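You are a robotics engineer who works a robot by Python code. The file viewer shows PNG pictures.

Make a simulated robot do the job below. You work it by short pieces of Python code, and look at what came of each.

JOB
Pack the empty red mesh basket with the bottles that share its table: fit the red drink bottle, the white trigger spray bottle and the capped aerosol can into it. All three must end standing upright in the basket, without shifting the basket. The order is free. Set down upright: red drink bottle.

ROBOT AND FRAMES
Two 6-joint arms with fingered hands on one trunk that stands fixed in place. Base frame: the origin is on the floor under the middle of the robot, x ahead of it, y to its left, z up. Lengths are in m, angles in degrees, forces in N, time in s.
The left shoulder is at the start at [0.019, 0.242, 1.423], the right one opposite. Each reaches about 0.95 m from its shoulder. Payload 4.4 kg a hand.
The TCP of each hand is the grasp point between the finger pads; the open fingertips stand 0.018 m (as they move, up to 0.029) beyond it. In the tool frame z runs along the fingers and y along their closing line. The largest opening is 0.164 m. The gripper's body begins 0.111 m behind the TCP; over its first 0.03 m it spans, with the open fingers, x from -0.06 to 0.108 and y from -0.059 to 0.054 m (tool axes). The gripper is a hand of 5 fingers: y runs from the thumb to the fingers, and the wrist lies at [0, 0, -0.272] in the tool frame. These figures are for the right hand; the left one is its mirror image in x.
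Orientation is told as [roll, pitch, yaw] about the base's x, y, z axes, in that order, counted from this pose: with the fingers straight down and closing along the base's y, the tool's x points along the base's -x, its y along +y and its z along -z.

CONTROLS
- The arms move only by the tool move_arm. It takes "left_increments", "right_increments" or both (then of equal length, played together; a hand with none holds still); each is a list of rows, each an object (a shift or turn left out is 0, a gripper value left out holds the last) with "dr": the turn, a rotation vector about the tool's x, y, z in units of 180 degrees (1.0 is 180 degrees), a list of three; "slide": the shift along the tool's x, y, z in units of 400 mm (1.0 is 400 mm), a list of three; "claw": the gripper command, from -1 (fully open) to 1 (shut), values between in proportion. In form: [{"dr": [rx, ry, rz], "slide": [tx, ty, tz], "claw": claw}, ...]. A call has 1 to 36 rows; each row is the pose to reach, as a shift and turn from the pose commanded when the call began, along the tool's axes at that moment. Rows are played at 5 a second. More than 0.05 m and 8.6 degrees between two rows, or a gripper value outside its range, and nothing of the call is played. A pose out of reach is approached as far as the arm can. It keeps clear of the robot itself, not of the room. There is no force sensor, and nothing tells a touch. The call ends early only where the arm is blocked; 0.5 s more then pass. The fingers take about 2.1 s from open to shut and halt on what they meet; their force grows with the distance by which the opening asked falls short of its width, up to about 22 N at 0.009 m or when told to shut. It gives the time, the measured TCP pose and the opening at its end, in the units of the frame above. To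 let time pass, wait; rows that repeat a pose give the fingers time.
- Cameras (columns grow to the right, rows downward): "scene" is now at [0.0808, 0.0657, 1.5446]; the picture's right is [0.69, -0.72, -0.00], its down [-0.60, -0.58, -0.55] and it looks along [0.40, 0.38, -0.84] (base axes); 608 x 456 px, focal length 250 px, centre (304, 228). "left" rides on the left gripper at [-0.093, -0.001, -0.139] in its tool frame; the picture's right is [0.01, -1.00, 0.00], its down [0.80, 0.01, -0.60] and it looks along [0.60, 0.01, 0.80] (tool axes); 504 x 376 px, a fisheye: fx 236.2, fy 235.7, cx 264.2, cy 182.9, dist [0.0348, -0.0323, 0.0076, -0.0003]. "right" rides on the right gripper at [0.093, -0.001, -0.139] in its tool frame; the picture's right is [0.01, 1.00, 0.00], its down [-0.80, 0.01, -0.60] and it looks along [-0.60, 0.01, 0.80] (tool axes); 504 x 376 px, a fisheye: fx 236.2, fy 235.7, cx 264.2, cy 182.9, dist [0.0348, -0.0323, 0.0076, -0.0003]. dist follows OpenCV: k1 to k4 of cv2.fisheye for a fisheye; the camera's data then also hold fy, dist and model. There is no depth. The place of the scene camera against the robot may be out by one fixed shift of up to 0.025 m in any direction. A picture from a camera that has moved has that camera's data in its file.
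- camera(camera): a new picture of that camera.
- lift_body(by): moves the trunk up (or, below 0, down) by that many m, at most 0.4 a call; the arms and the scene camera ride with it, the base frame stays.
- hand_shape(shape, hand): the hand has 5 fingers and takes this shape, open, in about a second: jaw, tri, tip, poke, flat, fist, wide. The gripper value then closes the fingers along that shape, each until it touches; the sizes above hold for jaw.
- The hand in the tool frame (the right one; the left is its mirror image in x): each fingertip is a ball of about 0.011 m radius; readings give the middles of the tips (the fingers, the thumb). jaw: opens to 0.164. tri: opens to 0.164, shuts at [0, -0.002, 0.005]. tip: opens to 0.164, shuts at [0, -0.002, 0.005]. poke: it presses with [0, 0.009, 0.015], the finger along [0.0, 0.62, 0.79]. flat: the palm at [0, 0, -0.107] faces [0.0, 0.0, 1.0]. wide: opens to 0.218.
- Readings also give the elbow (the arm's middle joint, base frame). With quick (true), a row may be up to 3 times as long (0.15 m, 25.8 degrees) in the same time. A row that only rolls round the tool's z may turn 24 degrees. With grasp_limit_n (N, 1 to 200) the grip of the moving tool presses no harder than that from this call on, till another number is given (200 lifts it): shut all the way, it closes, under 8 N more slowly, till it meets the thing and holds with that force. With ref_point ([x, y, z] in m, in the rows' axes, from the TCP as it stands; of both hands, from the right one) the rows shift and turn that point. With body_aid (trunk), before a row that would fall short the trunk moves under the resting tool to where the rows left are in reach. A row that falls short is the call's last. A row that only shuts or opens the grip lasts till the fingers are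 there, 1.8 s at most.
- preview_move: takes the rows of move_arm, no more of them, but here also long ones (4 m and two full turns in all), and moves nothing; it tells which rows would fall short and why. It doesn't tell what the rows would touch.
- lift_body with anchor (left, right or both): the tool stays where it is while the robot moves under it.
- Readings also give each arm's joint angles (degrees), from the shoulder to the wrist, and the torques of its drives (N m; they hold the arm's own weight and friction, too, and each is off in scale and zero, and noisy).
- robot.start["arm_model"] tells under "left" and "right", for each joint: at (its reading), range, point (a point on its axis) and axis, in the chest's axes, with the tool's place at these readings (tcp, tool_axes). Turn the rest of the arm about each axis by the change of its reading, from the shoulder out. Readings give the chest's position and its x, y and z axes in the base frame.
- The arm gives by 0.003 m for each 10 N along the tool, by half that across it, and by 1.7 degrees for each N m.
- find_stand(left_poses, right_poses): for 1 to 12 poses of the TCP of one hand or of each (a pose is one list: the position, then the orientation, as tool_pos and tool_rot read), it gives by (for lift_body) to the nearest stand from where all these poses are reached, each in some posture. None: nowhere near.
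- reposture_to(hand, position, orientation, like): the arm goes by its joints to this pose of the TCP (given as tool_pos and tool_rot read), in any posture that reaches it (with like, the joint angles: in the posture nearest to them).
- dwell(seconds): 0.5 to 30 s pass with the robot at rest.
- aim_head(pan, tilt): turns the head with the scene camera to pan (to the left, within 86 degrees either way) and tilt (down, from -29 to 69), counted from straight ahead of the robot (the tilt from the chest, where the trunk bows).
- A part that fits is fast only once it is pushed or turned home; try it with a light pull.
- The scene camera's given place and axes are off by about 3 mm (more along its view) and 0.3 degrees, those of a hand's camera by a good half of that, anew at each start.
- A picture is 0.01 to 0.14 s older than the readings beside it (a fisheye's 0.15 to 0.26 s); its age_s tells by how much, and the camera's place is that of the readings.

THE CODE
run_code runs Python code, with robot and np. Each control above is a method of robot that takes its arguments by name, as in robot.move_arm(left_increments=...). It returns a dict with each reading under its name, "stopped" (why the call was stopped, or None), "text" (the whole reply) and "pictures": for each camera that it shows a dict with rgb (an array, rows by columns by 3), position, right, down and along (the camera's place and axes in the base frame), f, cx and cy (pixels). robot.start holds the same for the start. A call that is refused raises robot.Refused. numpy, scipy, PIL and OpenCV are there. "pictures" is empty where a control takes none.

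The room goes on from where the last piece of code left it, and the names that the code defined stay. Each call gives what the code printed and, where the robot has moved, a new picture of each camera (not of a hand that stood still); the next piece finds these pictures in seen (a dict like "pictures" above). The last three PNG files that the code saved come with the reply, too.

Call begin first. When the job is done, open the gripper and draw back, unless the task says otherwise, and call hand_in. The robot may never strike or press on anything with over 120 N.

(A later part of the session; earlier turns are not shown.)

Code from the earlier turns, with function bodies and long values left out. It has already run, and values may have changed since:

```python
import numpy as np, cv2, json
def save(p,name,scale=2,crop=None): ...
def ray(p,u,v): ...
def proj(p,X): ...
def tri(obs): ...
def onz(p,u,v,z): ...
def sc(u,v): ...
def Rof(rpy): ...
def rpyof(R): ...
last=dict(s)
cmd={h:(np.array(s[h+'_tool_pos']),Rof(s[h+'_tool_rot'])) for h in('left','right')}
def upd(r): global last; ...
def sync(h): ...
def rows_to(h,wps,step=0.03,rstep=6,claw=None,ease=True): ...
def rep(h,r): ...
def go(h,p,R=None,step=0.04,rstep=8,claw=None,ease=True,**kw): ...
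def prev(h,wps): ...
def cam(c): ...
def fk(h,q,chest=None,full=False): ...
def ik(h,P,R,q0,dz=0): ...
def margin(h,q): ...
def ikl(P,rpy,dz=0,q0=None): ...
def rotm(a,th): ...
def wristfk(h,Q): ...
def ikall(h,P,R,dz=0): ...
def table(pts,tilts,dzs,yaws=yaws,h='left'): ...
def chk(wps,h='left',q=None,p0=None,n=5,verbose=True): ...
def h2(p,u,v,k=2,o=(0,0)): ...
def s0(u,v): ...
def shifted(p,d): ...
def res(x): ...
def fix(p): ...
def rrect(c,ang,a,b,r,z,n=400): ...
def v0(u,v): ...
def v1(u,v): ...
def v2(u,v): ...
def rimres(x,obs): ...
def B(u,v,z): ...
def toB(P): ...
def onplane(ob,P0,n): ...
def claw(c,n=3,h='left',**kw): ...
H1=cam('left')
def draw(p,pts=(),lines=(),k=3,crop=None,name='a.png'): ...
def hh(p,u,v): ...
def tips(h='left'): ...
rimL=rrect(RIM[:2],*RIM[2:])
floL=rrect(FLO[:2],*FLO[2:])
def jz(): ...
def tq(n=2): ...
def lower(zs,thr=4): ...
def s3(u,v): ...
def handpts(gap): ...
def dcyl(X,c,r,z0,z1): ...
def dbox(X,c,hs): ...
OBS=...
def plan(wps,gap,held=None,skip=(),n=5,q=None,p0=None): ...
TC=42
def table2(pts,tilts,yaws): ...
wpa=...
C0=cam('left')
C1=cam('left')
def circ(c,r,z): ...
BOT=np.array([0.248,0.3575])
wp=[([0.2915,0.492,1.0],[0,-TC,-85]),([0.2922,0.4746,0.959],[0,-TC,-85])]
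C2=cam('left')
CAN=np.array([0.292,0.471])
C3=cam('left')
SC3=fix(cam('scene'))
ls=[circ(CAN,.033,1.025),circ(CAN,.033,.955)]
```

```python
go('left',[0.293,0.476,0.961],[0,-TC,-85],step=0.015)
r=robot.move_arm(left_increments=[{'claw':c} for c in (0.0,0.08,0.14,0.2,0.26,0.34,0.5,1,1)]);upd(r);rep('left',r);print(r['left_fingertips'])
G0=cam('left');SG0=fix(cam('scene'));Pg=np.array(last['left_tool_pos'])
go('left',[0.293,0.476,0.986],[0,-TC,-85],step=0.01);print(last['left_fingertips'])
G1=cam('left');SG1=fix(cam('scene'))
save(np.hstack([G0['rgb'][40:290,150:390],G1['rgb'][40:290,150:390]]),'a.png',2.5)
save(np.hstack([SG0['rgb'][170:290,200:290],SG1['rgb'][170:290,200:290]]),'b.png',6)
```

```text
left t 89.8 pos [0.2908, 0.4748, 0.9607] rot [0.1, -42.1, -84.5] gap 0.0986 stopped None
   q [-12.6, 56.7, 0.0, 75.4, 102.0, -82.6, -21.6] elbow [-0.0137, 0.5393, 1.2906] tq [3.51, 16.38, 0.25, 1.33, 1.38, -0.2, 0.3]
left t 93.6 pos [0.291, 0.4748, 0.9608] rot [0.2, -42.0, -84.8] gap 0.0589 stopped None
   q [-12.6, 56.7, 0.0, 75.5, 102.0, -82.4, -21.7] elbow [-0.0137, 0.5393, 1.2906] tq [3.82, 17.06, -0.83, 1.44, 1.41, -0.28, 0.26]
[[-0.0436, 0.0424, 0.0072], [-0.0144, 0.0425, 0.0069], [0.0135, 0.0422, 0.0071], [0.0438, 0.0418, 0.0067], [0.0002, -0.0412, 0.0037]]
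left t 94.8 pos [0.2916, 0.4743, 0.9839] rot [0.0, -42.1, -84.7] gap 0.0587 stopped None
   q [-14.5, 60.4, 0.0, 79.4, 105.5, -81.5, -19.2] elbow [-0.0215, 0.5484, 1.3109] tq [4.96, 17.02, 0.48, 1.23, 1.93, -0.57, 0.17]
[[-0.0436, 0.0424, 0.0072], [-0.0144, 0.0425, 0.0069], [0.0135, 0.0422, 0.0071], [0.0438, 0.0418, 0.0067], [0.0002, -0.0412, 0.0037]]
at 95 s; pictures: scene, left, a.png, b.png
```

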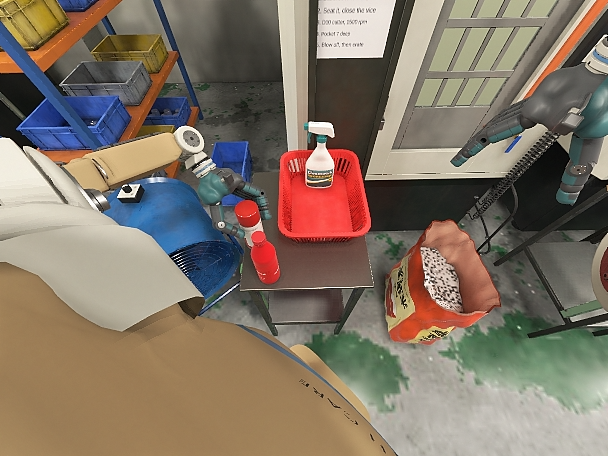

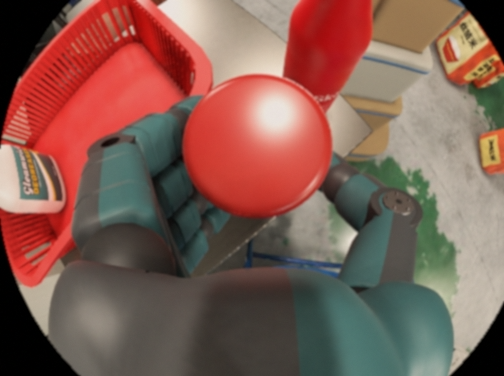

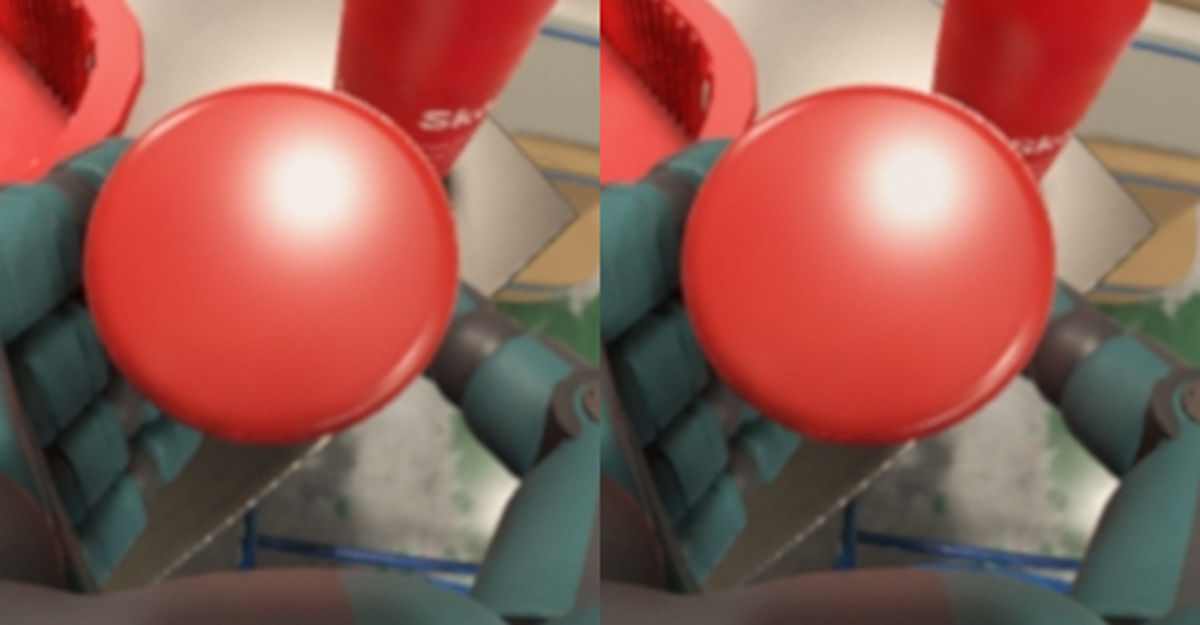

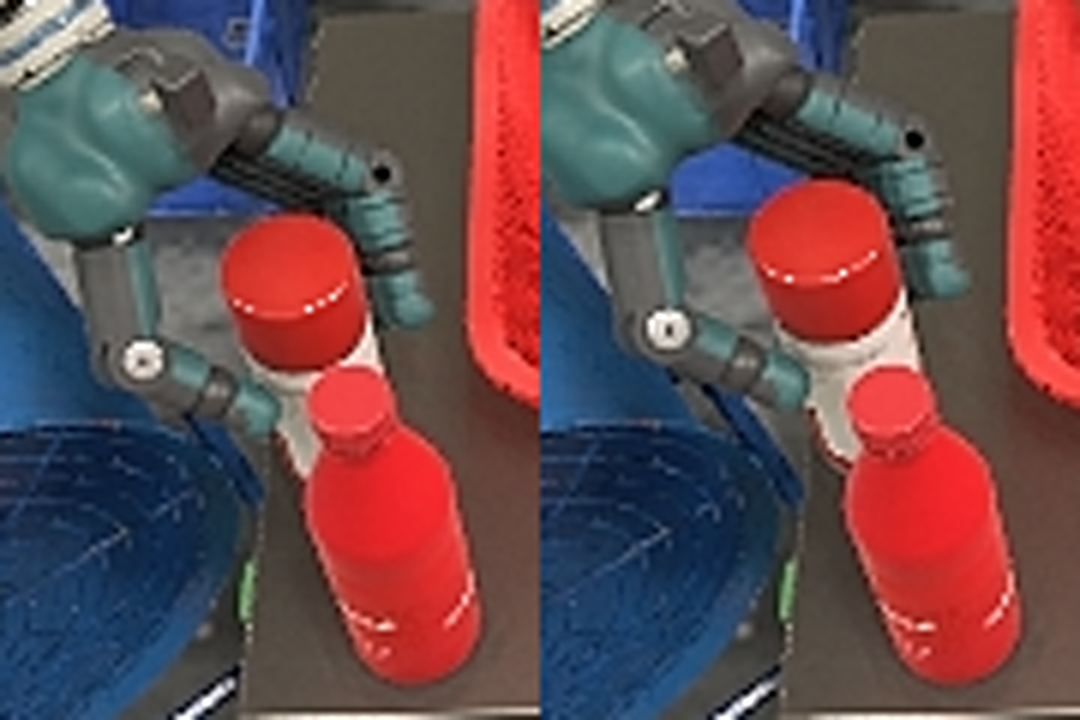

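```python
wpb=[([0.293,0.476,1.10],[0,-TC,-85]),(B(-.06,.08,1.10),[0,-TC,-70]),(B(-.05,-.048,1.10),[0,-TC,-50]),(B(-.05,-.048,.99),[0,-TC,-50])]
q=plan(wpb,0.06,held=(.034,.11,.065),skip=('can',))
go('left',*wpb[0],step=0.02);G2=cam('left');SG2=fix(cam('scene'))
def heldlines(fw,r,zb,zt):
    R=Rof(last['left_tool_rot']);f=R[:2,2]/np.linalg.norm(R[:2,2]);p=np.array(last['left_tool_pos']);c=p[:2]+fw*f
    return [circ(c,r,p[2]-zb),circ(c,r,p[2]+zt)]
draw(SG2,[],heldlines(.003,.033,.11,.064),k=7,crop=(170,130,310,290),name='b.png')
```

```text
[0.293 0.476 1.1  ] m [34, 35, 37, 39, 36] dq [3, 3, 4, 4, 5] [-25.  83.   0.  92. 128. -73. -17.] {'basket': 0.049, 'spray': 0.22, 'bottle': 0.057, 'wall': 0.273, 'rhand': 0.405}
[0.471 0.441 1.1  ] m [39, 37, 35, 34, 33] dq [7, 6, 6, 5, 5] [  6.  60.   0.  82. 101. -81.  12.] {'basket': 0.038, 'spray': 0.065, 'bottle': 0.068, 'wall': 0.154, 'rhand': 0.303}
[0.569 0.358 1.1  ] m [36, 38, 40, 41, 41] dq [6, 6, 6, 6, 6] [ 13.  47.   0.  91.  77. -73.  44.] {'basket': 0.06, 'spray': 0.053, 'bottle': 0.149, 'wall': 0.155, 'rhand': 0.201}
[0.569 0.358 0.99 ] m [42, 43, 44, 45, 47] dq [2, 2, 2, 2, 3] [ 11.  37.   0.  78.  72. -68.  30.] {'basket': 0.038, 'spray': 0.045, 'bottle': 0.081, 'wall': 0.184, 'rhand': 0.208}
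left t 97.8 pos [0.2922, 0.475, 1.0976] rot [-0.1, -42.1, -84.7] gap 0.0587 stopped None
   q [-25.7, 83.0, 0.0, 92.7, 128.1, -71.9, -16.8] elbow [-0.0219, 0.5914, 1.4426] tq [4.33, 17.3, -0.16, -1.58, 1.9, -0.33, 0.22]
at 98 s; pictures: scene, left, b.png
```

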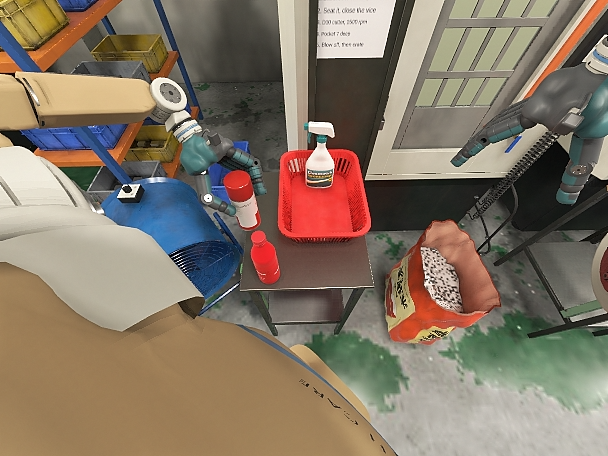

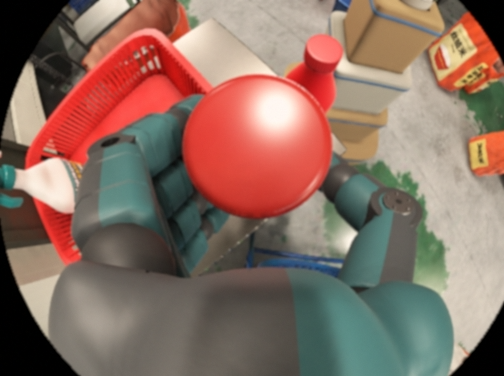

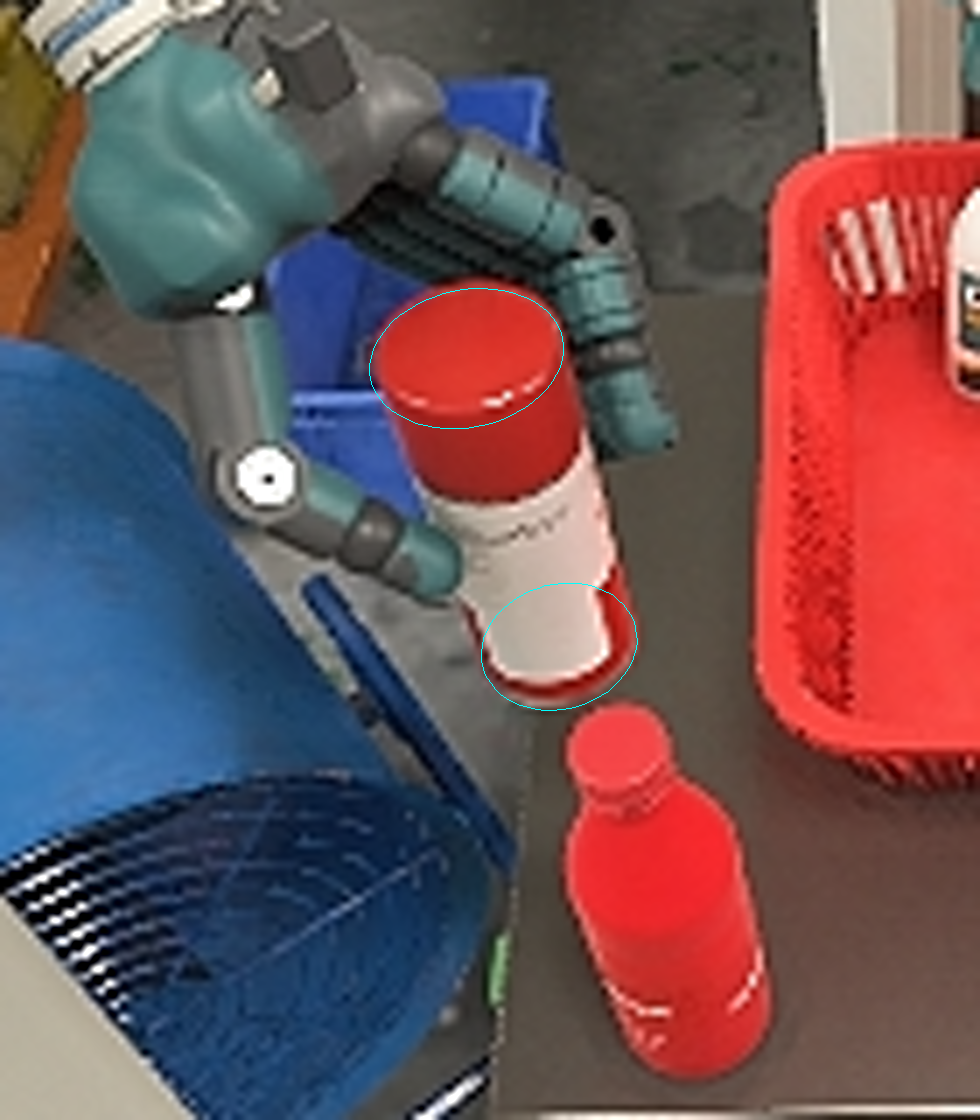

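```python
go('left',*wpb[1],step=0.03);go('left',*wpb[2],step=0.03);go('left',*wpb[3],step=0.02)
G4=cam('left');SG4=fix(cam('scene'))
draw(SG4,[],heldlines(.003,.033,.11,.064)+[rimL,floL],k=6,crop=(250,100,400,260),name='b.png')
draw(G4,[],[rimL,floL],k=2,name='a.png')
```

```text
left t 100.3 pos [0.469, 0.4397, 1.0994] rot [-0.1, -41.9, -69.6] gap 0.0586 stopped None
   q [4.9, 61.1, 0.0, 82.8, 101.4, -80.3, 12.2] elbow [0.0734, 0.5497, 1.3187] tq [11.67, 17.68, 0.55, 2.17, 2.08, 0.78, 0.26]
left t 102.6 pos [0.5675, 0.3575, 1.1005] rot [0.2, -42.1, -49.9] gap 0.0586 stopped None
   q [11.7, 47.2, 0.0, 92.3, 77.3, -72.1, 43.7] elbow [0.1176, 0.4966, 1.2542] tq [15.67, 13.27, 0.0, 4.76, 1.12, 1.78, 0.16]
left t 104.7 pos [0.5686, 0.3563, 0.9897] rot [0.1, -42.2, -50.1] gap 0.0586 stopped None
   q [10.9, 37.1, 0.0, 78.5, 72.3, -67.2, 29.2] elbow [0.1196, 0.4519, 1.2173] tq [16.15, 11.97, 0.89, 6.16, 1.43, 1.32, 0.2]
at 105 s; pictures: scene, left, b.png, a.png
```

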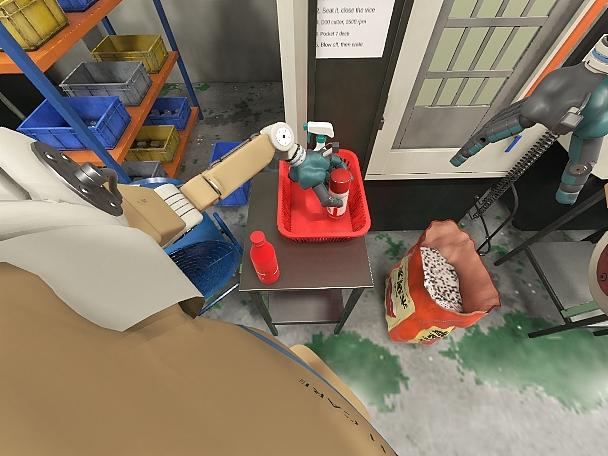

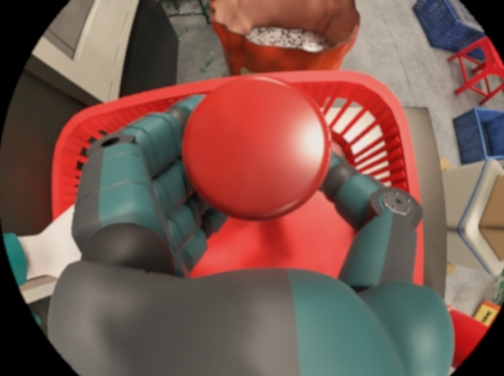

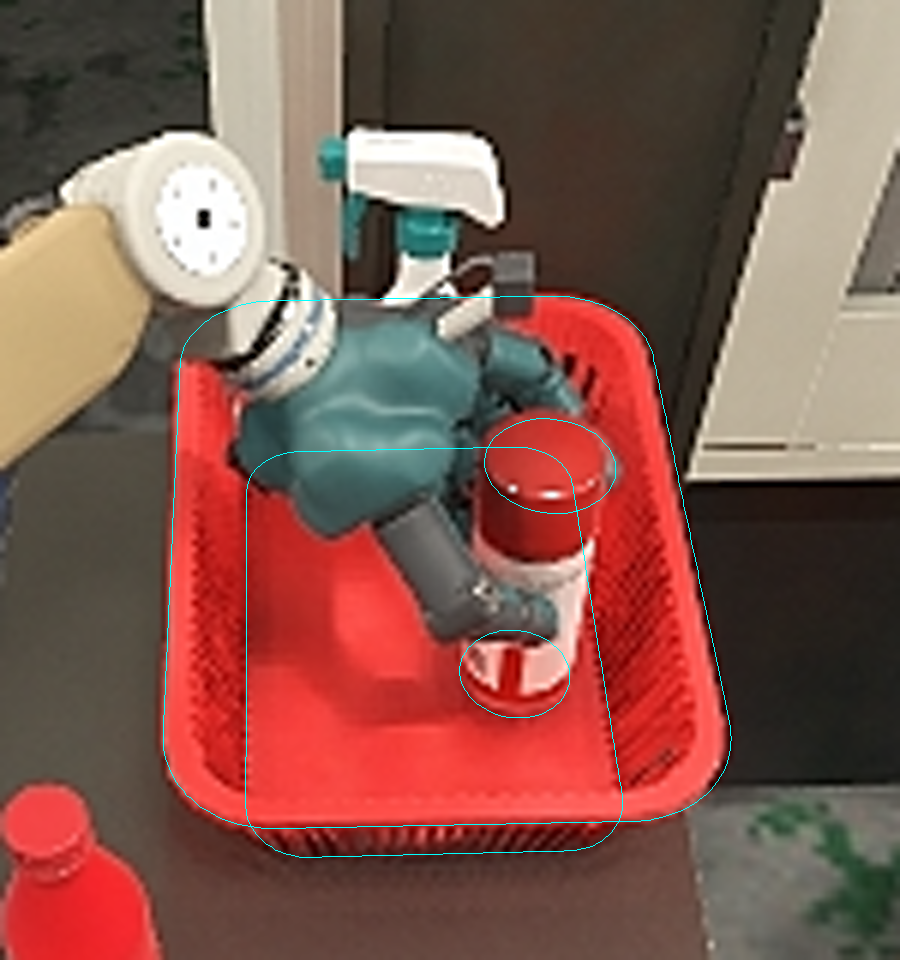

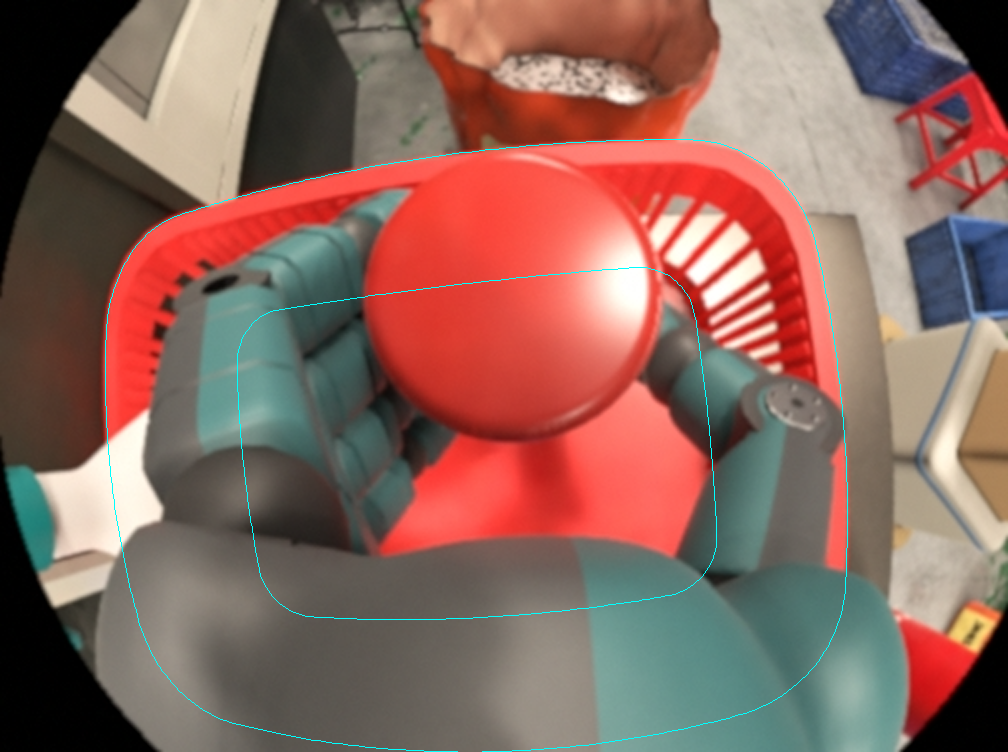

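```python
lower([0.978,0.973,0.970,0.968,0.966,0.9645,0.963,0.9615],thr=3.5)
G5=cam('left');SG5=fix(cam('scene'))
save(np.hstack([G4['rgb'][40:290,150:390],G5['rgb'][40:290,150:390]]),'a.png',2.5)
save(np.hstack([SG4['rgb'][140:240,295:375],SG5['rgb'][140:240,295:375]]),'b.png',7)
```

```text
cmd z 0.9780 meas [0.5679, 0.3576, 0.9768] [0.1, -42.2, -49.9] gap 0.0585 T [15.1 11.9  0.2  6.   1.5  1.2  0.2] support -0.0 None
cmd z 0.9730 meas [0.5677, 0.3581, 0.9731] [0.1, -42.2, -49.9] gap 0.0579 T [15.4 12.6  0.1  6.4  1.5  1.3  0.3] support -0.8 None
cmd z 0.9700 meas [0.5693, 0.3585, 0.9696] [0.1, -42.2, -49.9] gap 0.0579 T [15.4 12.4  0.1  5.8  1.6  1.2  0.3] support -0.3 None
cmd z 0.9680 meas [0.5676, 0.3559, 0.966] [0.2, -42.0, -49.9] gap 0.0579 T [15.2 12.5  0.4  6.3  1.5  1.2  0.2] support -0.5 None
cmd z 0.9660 meas [0.5684, 0.3577, 0.966] [0.2, -42.0, -50.0] gap 0.0579 T [15.1 11.6  0.2  6.2  1.6  1.2  0.2] support -0.1 None
cmd z 0.9645 meas [0.5679, 0.3578, 0.9656] [0.4, -42.2, -50.1] gap 0.0579 T [12.  12.4  0.   3.9  0.4  0.6  0.3] support 5.7 None
at 114 s; pictures: scene, left, a.png, b.png
```

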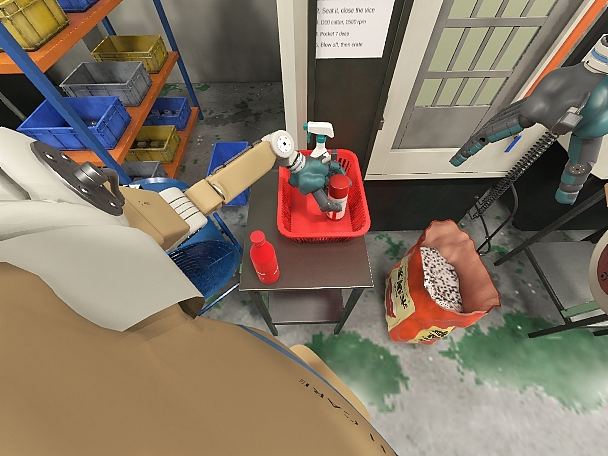

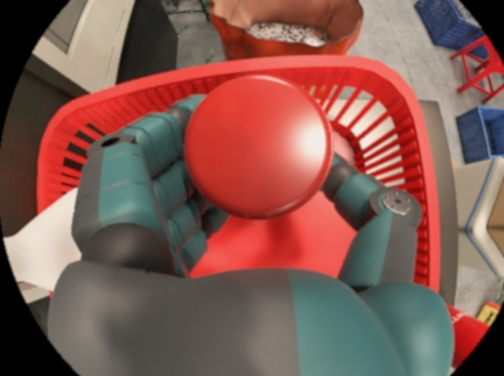

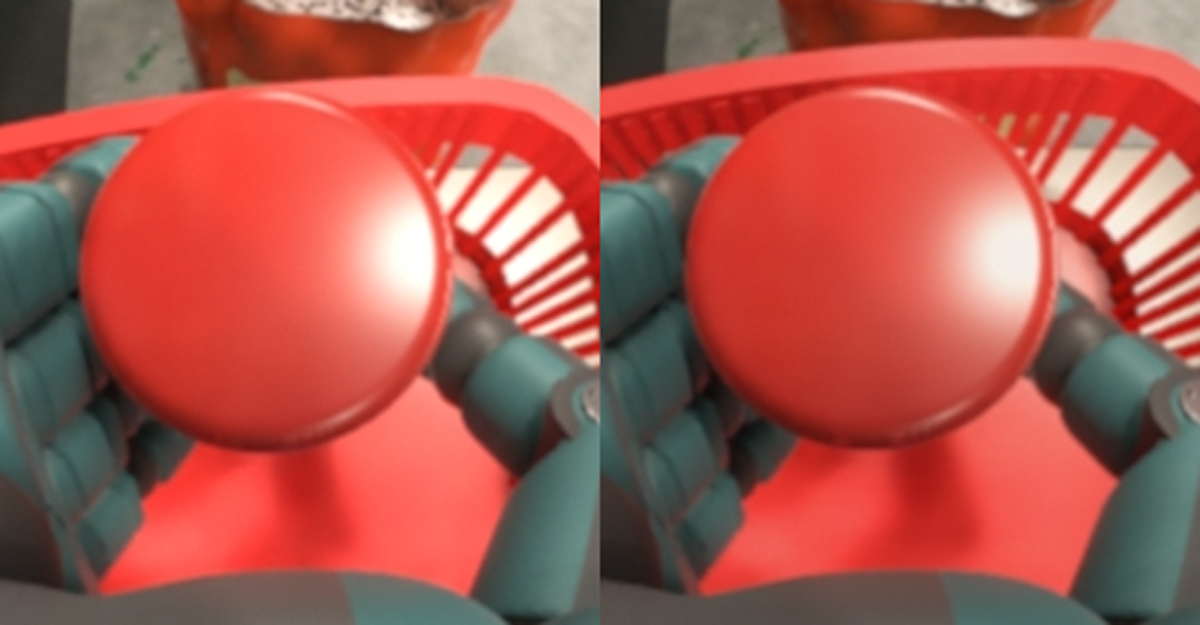

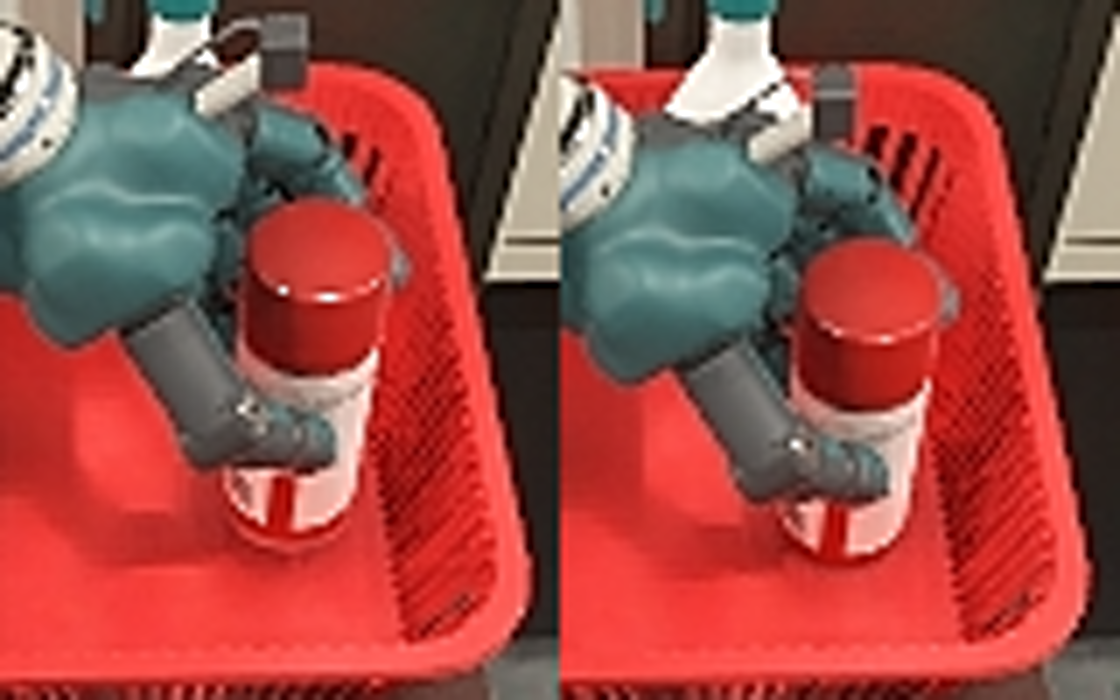

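```python
r=robot.move_arm(left_increments=[{'claw':c} for c in (0.36,0.28,0.22,0.16,0.08)]);upd(r);rep('left',r)
robot.dwell(seconds=0.7)
claw(-0.12);robot.dwell(seconds=0.7);G7=cam('left');SG7=fix(cam('scene'))
save(np.hstack([G5['rgb'][40:290,150:390],G7['rgb'][40:290,150:390]]),'a.png',2.5)
save(np.hstack([SG5['rgb'][120:240,285:375],SG7['rgb'][120:240,285:375]]),'b.png',6)
```

```text
left t 116.2 pos [0.5672, 0.3567, 0.9636] rot [0.2, -42.2, -50.0] gap 0.0743 stopped None
   q [11.2, 35.3, 0.0, 74.5, 72.0, -65.7, 25.5] elbow [0.1184, 0.4426, 1.2077] tq [14.36, 10.81, 0.16, 5.01, 1.06, 1.04, 0.26]
claw -0.12 gap 0.0899 stopped None tips [[-0.0425, 0.056, 0.0055], [-0.0137, 0.0557, 0.0067], [0.0142, 0.0565, 0.0062], [0.0434, 0.0555, 0.0058], [-0.0003, -0.06, 0.0033]] pos [0.5673, 0.3567, 0.9636]
at 119 s; pictures: scene, left, a.png, b.png
```

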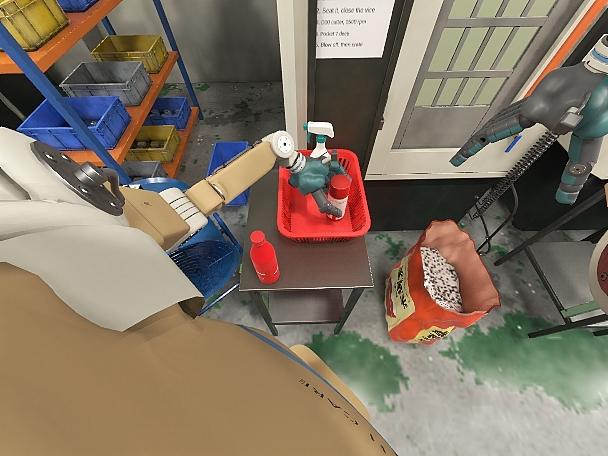

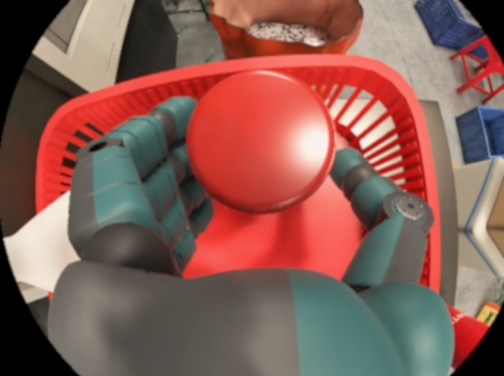

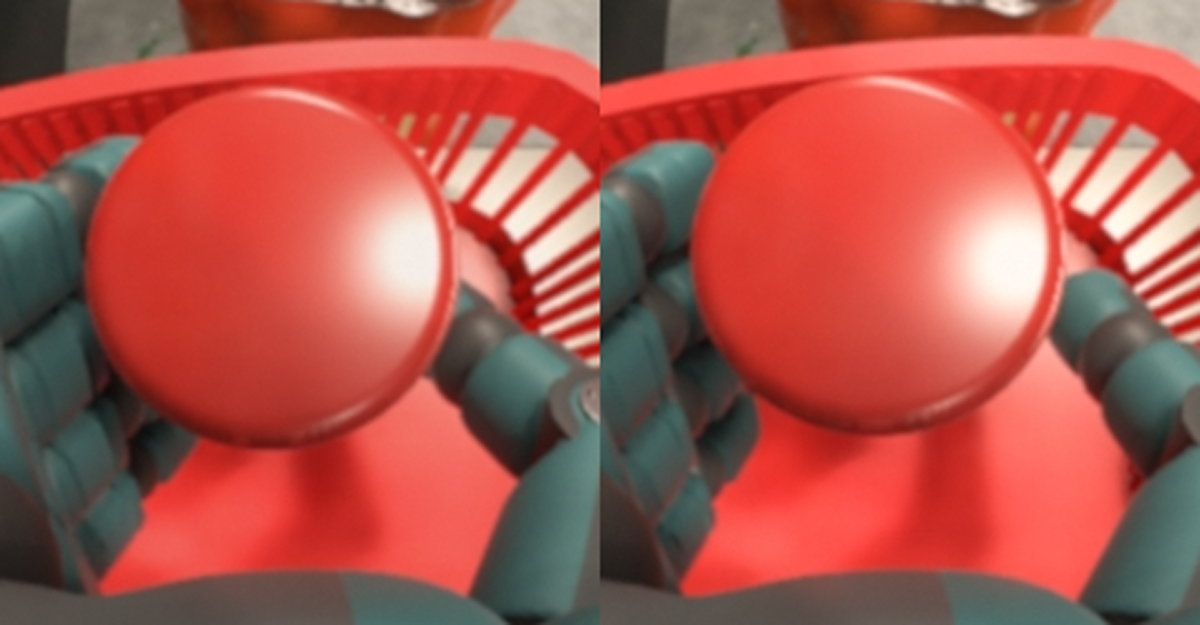

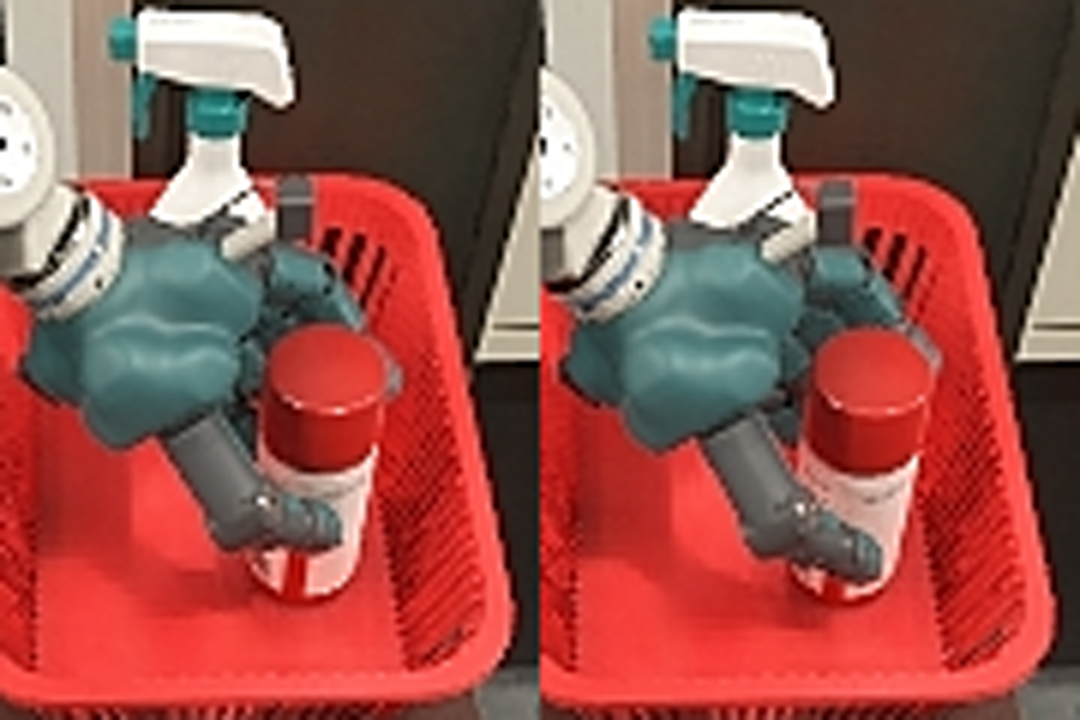

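```python
CAN=B(-.052,-.052,0)[:2]
OBS['can']=lambda X:dcyl(X,CAN,.033,.85,1.032)
def handpts(gap):
    P=[];g=gap/2+0.012
    for x in(-.043,-.014,.014,.043):
        a=np.array([x,g,.007]);k=np.array([x,.047+g*.55,-.045]);b=np.array([x,.04,-.11])
        for t in np.linspace(0,1,5):P+=[[*(a+(k-a)*t),.013],[*(k+(b-k)*t),.015]]
    a=np.array([0,-g-.003,.003]);k=np.array([0,-(.052+g*.55),-.04]);b=np.array([0,-.04,-.11])
    for t in np.linspace(0,1,5):P+=[[*(a+(k-a)*t),.014],[*(k+(b-k)*t),.018]]
    for x in np.linspace(-.05,.05,5):
        for y in np.linspace(-.045,.04,5):
            for z in(-.121,-.15,-.18):P.append([x,y,z,.014])
    P+=[[-.093,0,-.139,.025],[0,0,-.22,.05],[0,0,-.272,.06]]
    return np.array(P)
f50=np.array([np.cos(np.radians(-50)),np.sin(np.radians(-50)),0])
w=(cmd['left'][0]-0.05*f50+[0,0,0.13],[0,-TC,-50])
plan([w],0.09)
go('left',*w,step=0.02);H8=cam('left');S8=fix(cam('scene'))
draw(H8,[],[circ(CAN,.033,1.031),rimL,floL],k=2,name='a.png')
TB_=52;ZG=0.975
wpa=[([0.42,0.43,1.15],[0,-50,-72]),([0.29,0.45,1.11],[0,-TB_,-95]),([0.254,0.425,1.04],[0,-TB_,-95]),([*BOT,ZG],[0,-TB_,-95])]
q=plan(wpa,0.11)
for yw in(-45,-35):
  wpb=[([*BOT,ZG+.135],[0,-TB_,-95]),(B(-.17,.10,ZG+.14),[0,-TB_,-78]),(B(-.085,.05,ZG+.14),[0,-TB_,yw]),(B(-.085,.05,ZG+.006),[0,-TB_,yw])]
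  q2=plan(wpb,0.066,held=(.035,.124,.04),skip=('bottle',),q=q,p0=wpa[-1])
  plan([wpb[-1]],0.098,skip=('bottle',),q=q2,p0=wpb[-1],n=1)
prev('left',wpa+wpb)
```

```text
[0.537 0.396 1.094] m [47, 46, 46, 46, 46] dq [4, 3, 3, 3, 4] [  6.  54.   0.  92.  85. -69.  39.] {'basket': 0.07, 'spray': 0.025, 'can': 0.013, 'bottle': 0.087, 'wall': 0.167, 'rhand': 0.241}
left t 121.3 pos [0.5357, 0.3965, 1.0946] rot [-0.3, -42.0, -49.5] gap 0.0899 stopped None
   q [6.1, 53.6, 0.0, 92.1, 85.2, -68.3, 39.6] elbow [0.0854, 0.5274, 1.2782] tq [12.03, 13.85, -0.3, 2.7, 0.97, 1.19, 0.22]
[0.42 0.43 1.15] m [46, 46, 45, 43, 40] dq [8, 8, 7, 7, 6] [ -6.  72.   0.  89. 123. -74.   5.] {'basket': 0.139, 'spray': 0.036, 'can': 0.071, 'bottle': 0.102, 'wall': 0.169, 'rhand': 0.278}
[0.29 0.45 1.11] m [37, 33, 30, 26, 23] dq [5, 5, 5, 4, 4] [-14.  72.   0.  85. 124. -92. -20.] {'basket': 0.11, 'spray': 0.111, 'can': 0.137, 'bottle': 0.059, 'wall': 0.208, 'rhand': 0.309}
[0.254 0.425 1.04 ] m [23, 24, 25, 25, 25] dq [1, 1, 1, 1, 1] [-18.  64.   0.  86. 115. -89. -23.] {'basket': 0.05, 'spray': 0.201, 'can': 0.197, 'bottle': 0.037, 'wall': 0.249, 'rhand': 0.371}
[0.248 0.358 0.975] m [26, 26, 26, 27, 27] dq [2, 2, 2, 2, 2] [-17.  50.   0.  89. 102. -88. -20.] {'basket': 0.005, 'spray': 0.233, 'can': 0.19, 'bottle': 0.018, 'wall': 0.283, 'rhand': 0.376}
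[0.248 0.358 1.11 ] m [28, 30, 33, 36, 37] dq [4, 4, 5, 6, 7] [-27.  77.   0. 107. 127. -74. -15.] {'basket': 0.034, 'spray': 0.252, 'can': 0.202, 'wall': 0.301, 'rhand': 0.343}
[0.379 0.377 1.115] m [38, 39, 40, 40, 41] dq [3, 3, 3, 3, 3] [-11.  67.   0.  96. 119. -74.   3.] {'basket': 0.037, 'spray': 0.155, 'can': 0.122, 'wall': 0.232, 'rhand': 0.278}
[0.475 0.402 1.115] m [44, 45, 44, 42, 40] dq [6, 6, 5, 7, 8] [-13.  66.   0. 103. 107. -45.  33.] {'basket': 0.039, 'spray': 0.088, 'can': 0.039, 'wall': 0.218, 'rhand': 0.273}
[0.475 0.402 0.981] m [43, 46, 50, 53, 57] dq [5, 4, 4, 3, 4] [ -8.  46.   0.  86.  97. -53.  17.] {'basket': 0.017, 'spray': 0.076, 'can': 0.025, 'wall': 0.218, 'rhand': 0.281}
[0.475 0.402 0.981] m [57] dq [0] [ -8.  46.   0.  86.  97. -53.  17.] {'basket': 0.017, 'spray': 0.068, 'can': 0.029, 'wall': 0.209, 'rhand': 0.334}
[0.248 0.358 1.11 ] m [28, 30, 33, 36, 37] dq [4, 4, 5, 6, 7] [-27.  77.   0. 107. 127. -74. -15.] {'basket': 0.034, 'spray': 0.252, 'can': 0.202, 'wall': 0.301, 'rhand': 0.343}
[0.379 0.377 1.115] m [38, 39, 40, 40, 41] dq [3, 3, 3, 3, 3] [-11.  67.   0.  96. 119. -74.   3.] {'basket': 0.037, 'spray': 0.155, 'can': 0.122, 'wall': 0.232, 'rhand': 0.278}
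[0.475 0.402 1.115] m [44, 42, 39, 36, 33] dq [9, 9, 8, 11, 16] [-18.  68.   0. 110.  94. -35.  51.] {'basket': 0.039, 'spray': 0.095, 'can': 0.039, 'wall': 0.221, 'rhand': 0.273}
[0.475 0.402 0.981] m [36, 39, 42, 46, 50] dq [5, 5, 4, 4, 4] [-13.  44.   0.  93.  88. -43.  31.] {'basket': 0.01, 'spray': 0.083, 'can': 0.034, 'wall': 0.221, 'rhand': 0.281}
[0.475 0.402 0.981] m [50] dq [0] [-13.  44.   0.  93.  88. -43.  31.] {'basket': 0.01, 'spray': 0.075, 'can': 0.041, 'wall': 0.212, 'rhand': 0.331}
every row is in reach
left fingertips at the last pose, as now bent (base frame): [[0.532, 0.431, 1.01], [0.517, 0.441, 0.987], [0.503, 0.451, 0.965], [0.488, 0.461, 0.943], [0.441, 0.351, 0.978]]
at 121 s; pictures: scene, left, a.png
```

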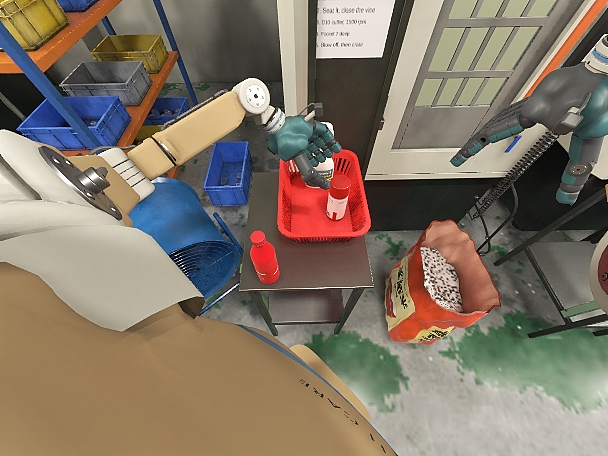

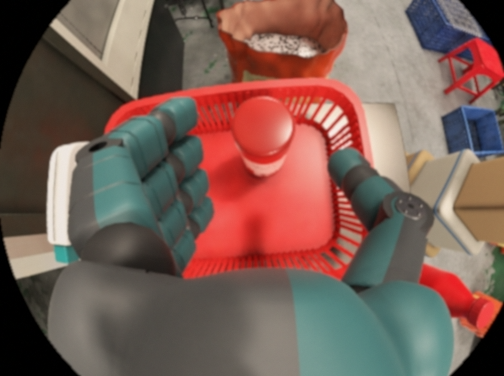

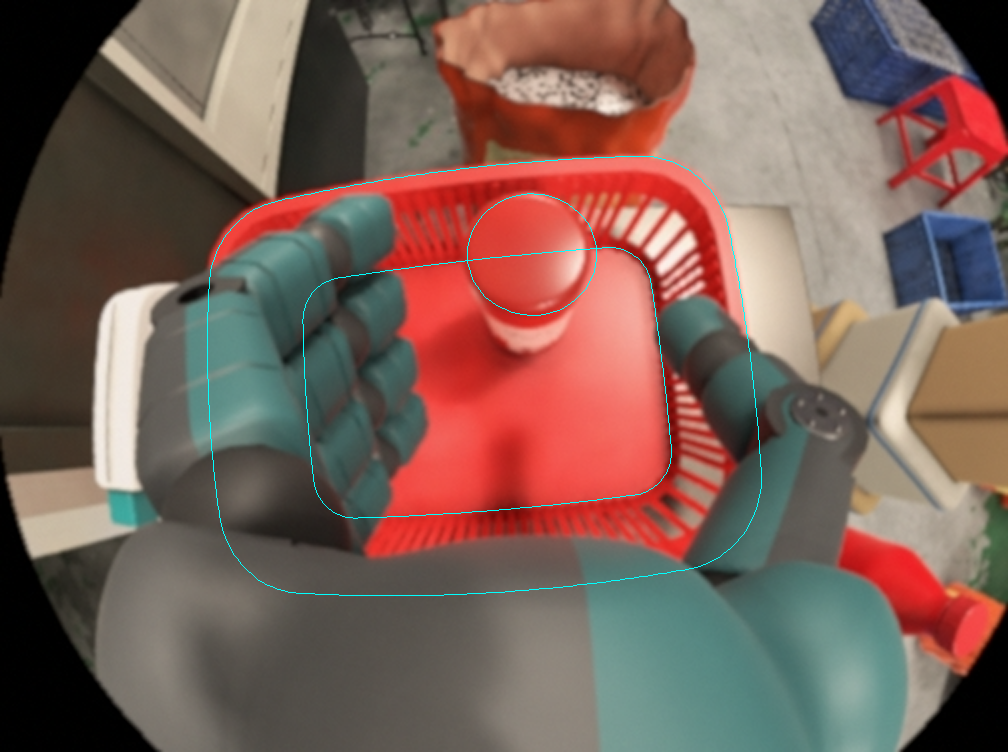

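```python
HP=handpts(.10)
def clr(p,rpy,k,HP=HP): X=np.array(p)+HP[:,:3]@Rof(rpy).T;return round(float((OBS[k](X)-HP[:,3]).min()),3)
def mg(p,rpy):
    so=[x[0] for x in ikall('left',p,rpy) if x[1][1]<110.5 and x[1][5]<0];return int(max(so)) if so else None
for z in(.975,.99):
  for t in(44,48,52):
    print(z,t,'place',clr(B(-.08,.045,z+.006),[0,-t,-48],'basket'),clr(B(-.08,.045,z+.006),[0,-t,-48],'can'),[(y,clr([*BOT,z],[0,-t,y],'basket'),mg([*BOT,z],[0,-t,y]),mg([*BOT,z+.07],[0,-t,y]),mg([*BOT,z+.135],[0,-t,y])) for y in(-95,-85,-75)])
ls=[circ(BOT,.0345,z) for z in(.86,.95,.98,1.0,1.02)]+[circ(BOT,.016,1.087)]
draw(H1,[],ls,k=8,crop=(395,85,504,165),name='a.png')
draw(C2,[],ls,k=5,crop=(240,0,400,130),name='b.png')
draw(S8,[],ls,k=12,crop=(235,220,295,295),name='c.png')
```

```text
0.975 44 place 0.03 0.02 [(-95, 0.012, 31, 37, 30), (-85, 0.021, 40, 33, 20), (-75, 0.029, 34, 27, None)]
0.975 48 place 0.027 0.022 [(-95, 0.01, 29, 35, 34), (-85, 0.02, 40, 35, 24), (-75, 0.029, 35, 28, None)]
0.975 52 place 0.023 0.023 [(-95, 0.008, 27, 32, 37), (-85, 0.019, 37, 37, 26), (-75, 0.028, 36, 29, 5)]
0.99 44 place 0.041 0.02 [(-95, 0.019, 32, 35, 29), (-85, 0.025, 39, 32, None), (-75, 0.033, 33, 25, None)]
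0.99 48 place 0.038 0.022 [(-95, 0.018, 30, 37, 32), (-85, 0.024, 40, 34, 7), (-75, 0.032, 34, 26, None)]
0.99 52 place 0.035 0.023 [(-95, 0.016, 27, 34, 32), (-85, 0.023, 38, 35, 17), (-75, 0.031, 35, 27, None)]
at 121 s; pictures: a.png, b.png, c.png
```

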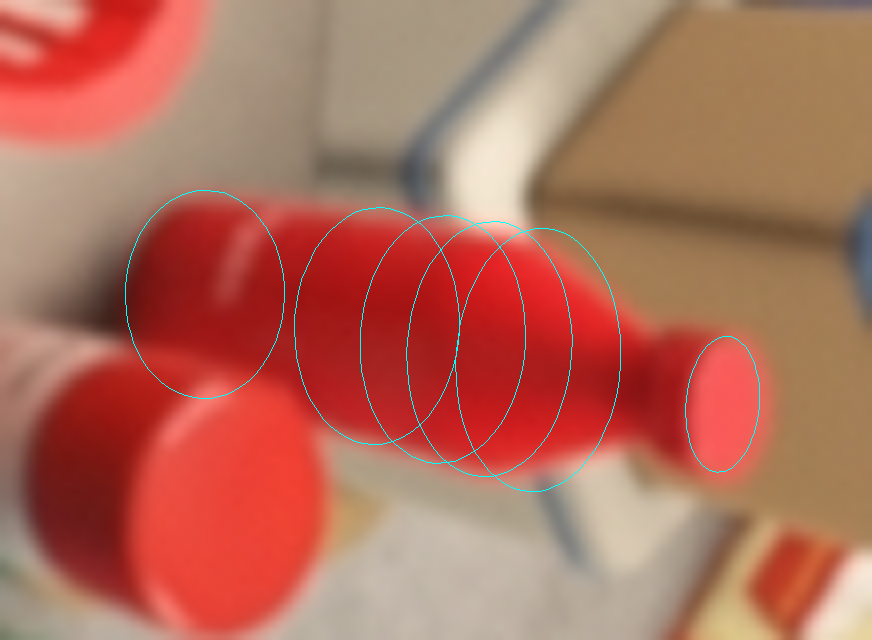

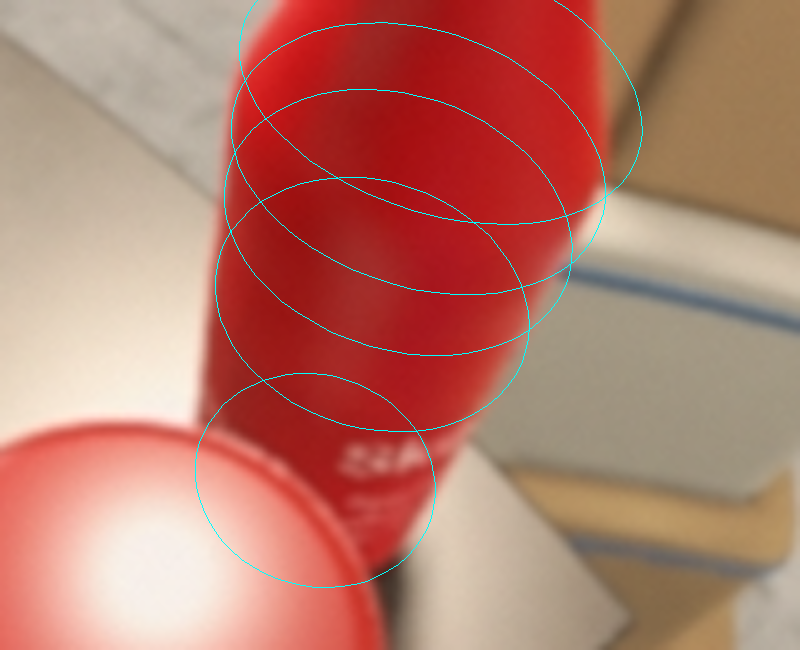

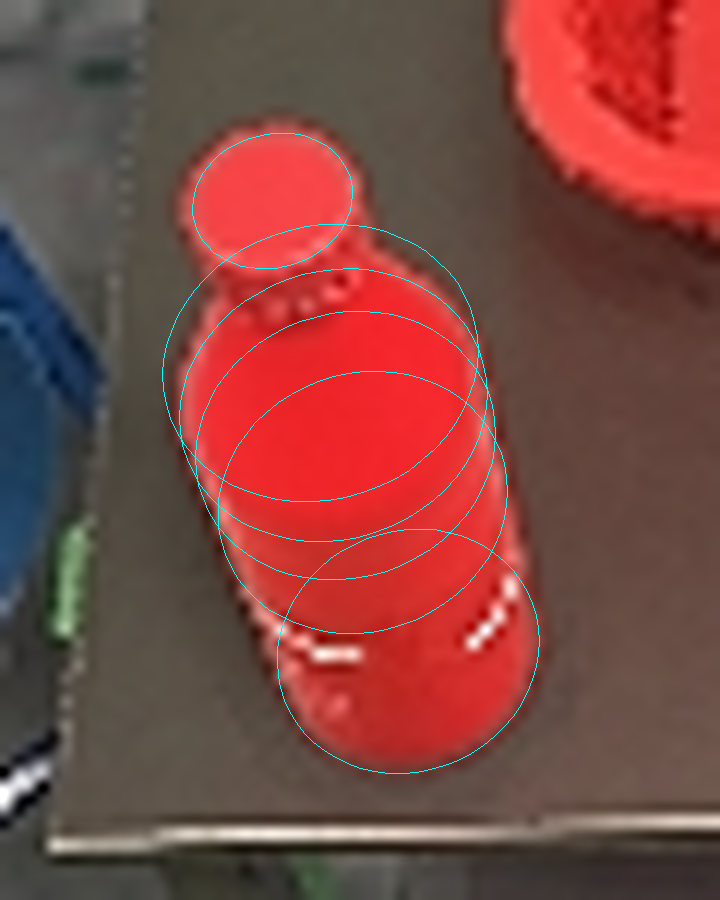

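```python
TB_=50;ZG=0.98;YG=-87
fg=np.array([np.cos(np.radians(YG)),np.sin(np.radians(YG))]);yg=np.array([-fg[1],fg[0]])
PG=BOT-0.003*fg+0.0015*yg
wpa=[([0.46,0.40,1.13],[0,-46,-62]),([0.29,0.45,1.10],[0,-TB_,-90]),([*(PG-0.06*fg),1.035],[0,-TB_,YG]),([*PG,ZG],[0,-TB_,YG])]
q=plan(wpa,0.103)
wpb=[([*PG,ZG+.05],[0,-TB_,YG]),([*(PG+[.015,-.015]),ZG+.135],[0,-TB_,-92]),(B(-.17,.10,ZG+.14),[0,-TB_,-78]),(B(-.08,.047,ZG+.14),[0,-TB_,-48]),(B(-.08,.047,ZG+.03),[0,-TB_,-48])]
q2=plan(wpb,0.066,held=(.035,.129,.04),skip=('bottle',),q=q,p0=wpa[-1])
r=prev('left',wpa+wpb)
if r['text'].startswith('every row'):
    go('left',*wpa[0],step=0.03);go('left',*wpa[1],claw=-0.26);B0=cam('left');go('left',*wpa[2],step=0.02);B1=cam('left')
    ls=[circ(BOT,.0345,z) for z in(.86,1.0)]+[circ(BOT,.0175,1.087)]
    draw(B0,[],ls,k=3,crop=(140,0,480,290),name='a.png');draw(B1,list(tips()),ls,k=3,crop=(100,0,440,290),name='b.png')
```

```text
[0.46 0.4  1.13] m [46, 47, 47, 48, 47] dq [4, 4, 4, 4, 4] [ -4.  67.   0.  97. 108. -66.  23.] {'basket': 0.141, 'spray': 0.038, 'can': 0.064, 'bottle': 0.11, 'wall': 0.171, 'rhand': 0.27}
[0.29 0.45 1.1 ] m [46, 43, 39, 35, 30] dq [9, 9, 8, 7, 7] [-19.  74.   0.  88. 126. -84. -19.] {'basket': 0.103, 'spray': 0.098, 'can': 0.104, 'bottle': 0.045, 'wall': 0.214, 'rhand': 0.287}
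[0.246 0.42  1.035] m [32, 34, 35, 36, 38] dq [1, 1, 1, 1, 1] [-26.  67.   0.  92. 120. -77. -21.] {'basket': 0.057, 'spray': 0.209, 'can': 0.201, 'bottle': 0.03, 'wall': 0.271, 'rhand': 0.378}
[0.249 0.361 0.98 ] m [38, 37, 37, 37, 36] dq [3, 3, 3, 3, 2] [-23.  53.   0.  95. 105. -78. -15.] {'basket': 0.017, 'spray': 0.247, 'can': 0.192, 'bottle': 0.015, 'wall': 0.319, 'rhand': 0.383}
[0.249 0.361 1.03 ] m [37, 38, 39, 40, 39] dq [1, 1, 1, 1, 2] [-26.  63.   0. 102. 113. -73. -12.] {'basket': 0.033, 'spray': 0.266, 'can': 0.203, 'wall': 0.329, 'rhand': 0.369}
[0.264 0.346 1.115] m [39, 38, 36, 35, 34] dq [2, 2, 3, 3, 3] [-26.  78.   0. 110. 126. -69. -10.] {'basket': 0.059, 'spray': 0.264, 'can': 0.204, 'wall': 0.302, 'rhand': 0.324}
[0.379 0.377 1.12 ] m [36, 38, 41, 42, 42] dq [3, 3, 3, 3, 3] [-11.  69.   0.  98. 118. -73.   5.] {'basket': 0.037, 'spray': 0.155, 'can': 0.125, 'wall': 0.233, 'rhand': 0.276}
[0.48  0.403 1.12 ] m [45, 45, 44, 43, 42] dq [4, 4, 5, 6, 7] [-10.  66.   0. 101. 106. -51.  33.] {'basket': 0.039, 'spray': 0.08, 'can': 0.035, 'wall': 0.21, 'rhand': 0.271}
[0.48  0.403 1.01 ] m [45, 47, 49, 52, 55] dq [3, 3, 3, 3, 3] [ -7.  49.   0.  88.  96. -56.  21.] {'basket': 0.038, 'spray': 0.073, 'can': 0.02, 'wall': 0.21, 'rhand': 0.277}
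every row is in reach
left fingertips at the last pose, as now bent (base frame): [[0.543, 0.418, 1.038], [0.531, 0.431, 1.016], [0.518, 0.445, 0.994], [0.506, 0.458, 0.972], [0.436, 0.361, 1.007]]
left t 123.3 pos [0.4574, 0.3974, 1.1291] rot [0.0, -45.8, -61.6] gap 0.09 stopped None
   q [-4.7, 67.1, 0.0, 97.7, 107.6, -65.0, 23.9] elbow [0.0316, 0.5696, 1.3422] tq [8.2, 15.82, 0.5, 0.86, 1.29, 1.04, 0.18]
left t 125.1 pos [0.2874, 0.449, 1.0983] rot [0.1, -50.4, -89.5] gap 0.1021 stopped None
   q [-19.2, 74.2, 0.0, 88.2, 125.8, -83.2, -19.3] elbow [-0.0202, 0.5826, 1.3876] tq [4.01, 16.92, 0.45, -1.69, 1.64, -0.4, 0.25]
left t 127.0 pos [0.2451, 0.4185, 1.0343] rot [0.2, -50.0, -86.9] gap 0.1021 stopped None
   q [-26.1, 66.8, 0.0, 92.4, 119.5, -76.4, -20.6] elbow [-0.064, 0.5656, 1.3543] tq [1.51, 14.94, 0.28, 0.14, 1.55, -0.31, 0.18]
at 127 s; pictures: scene, left, a.png, b.png
```

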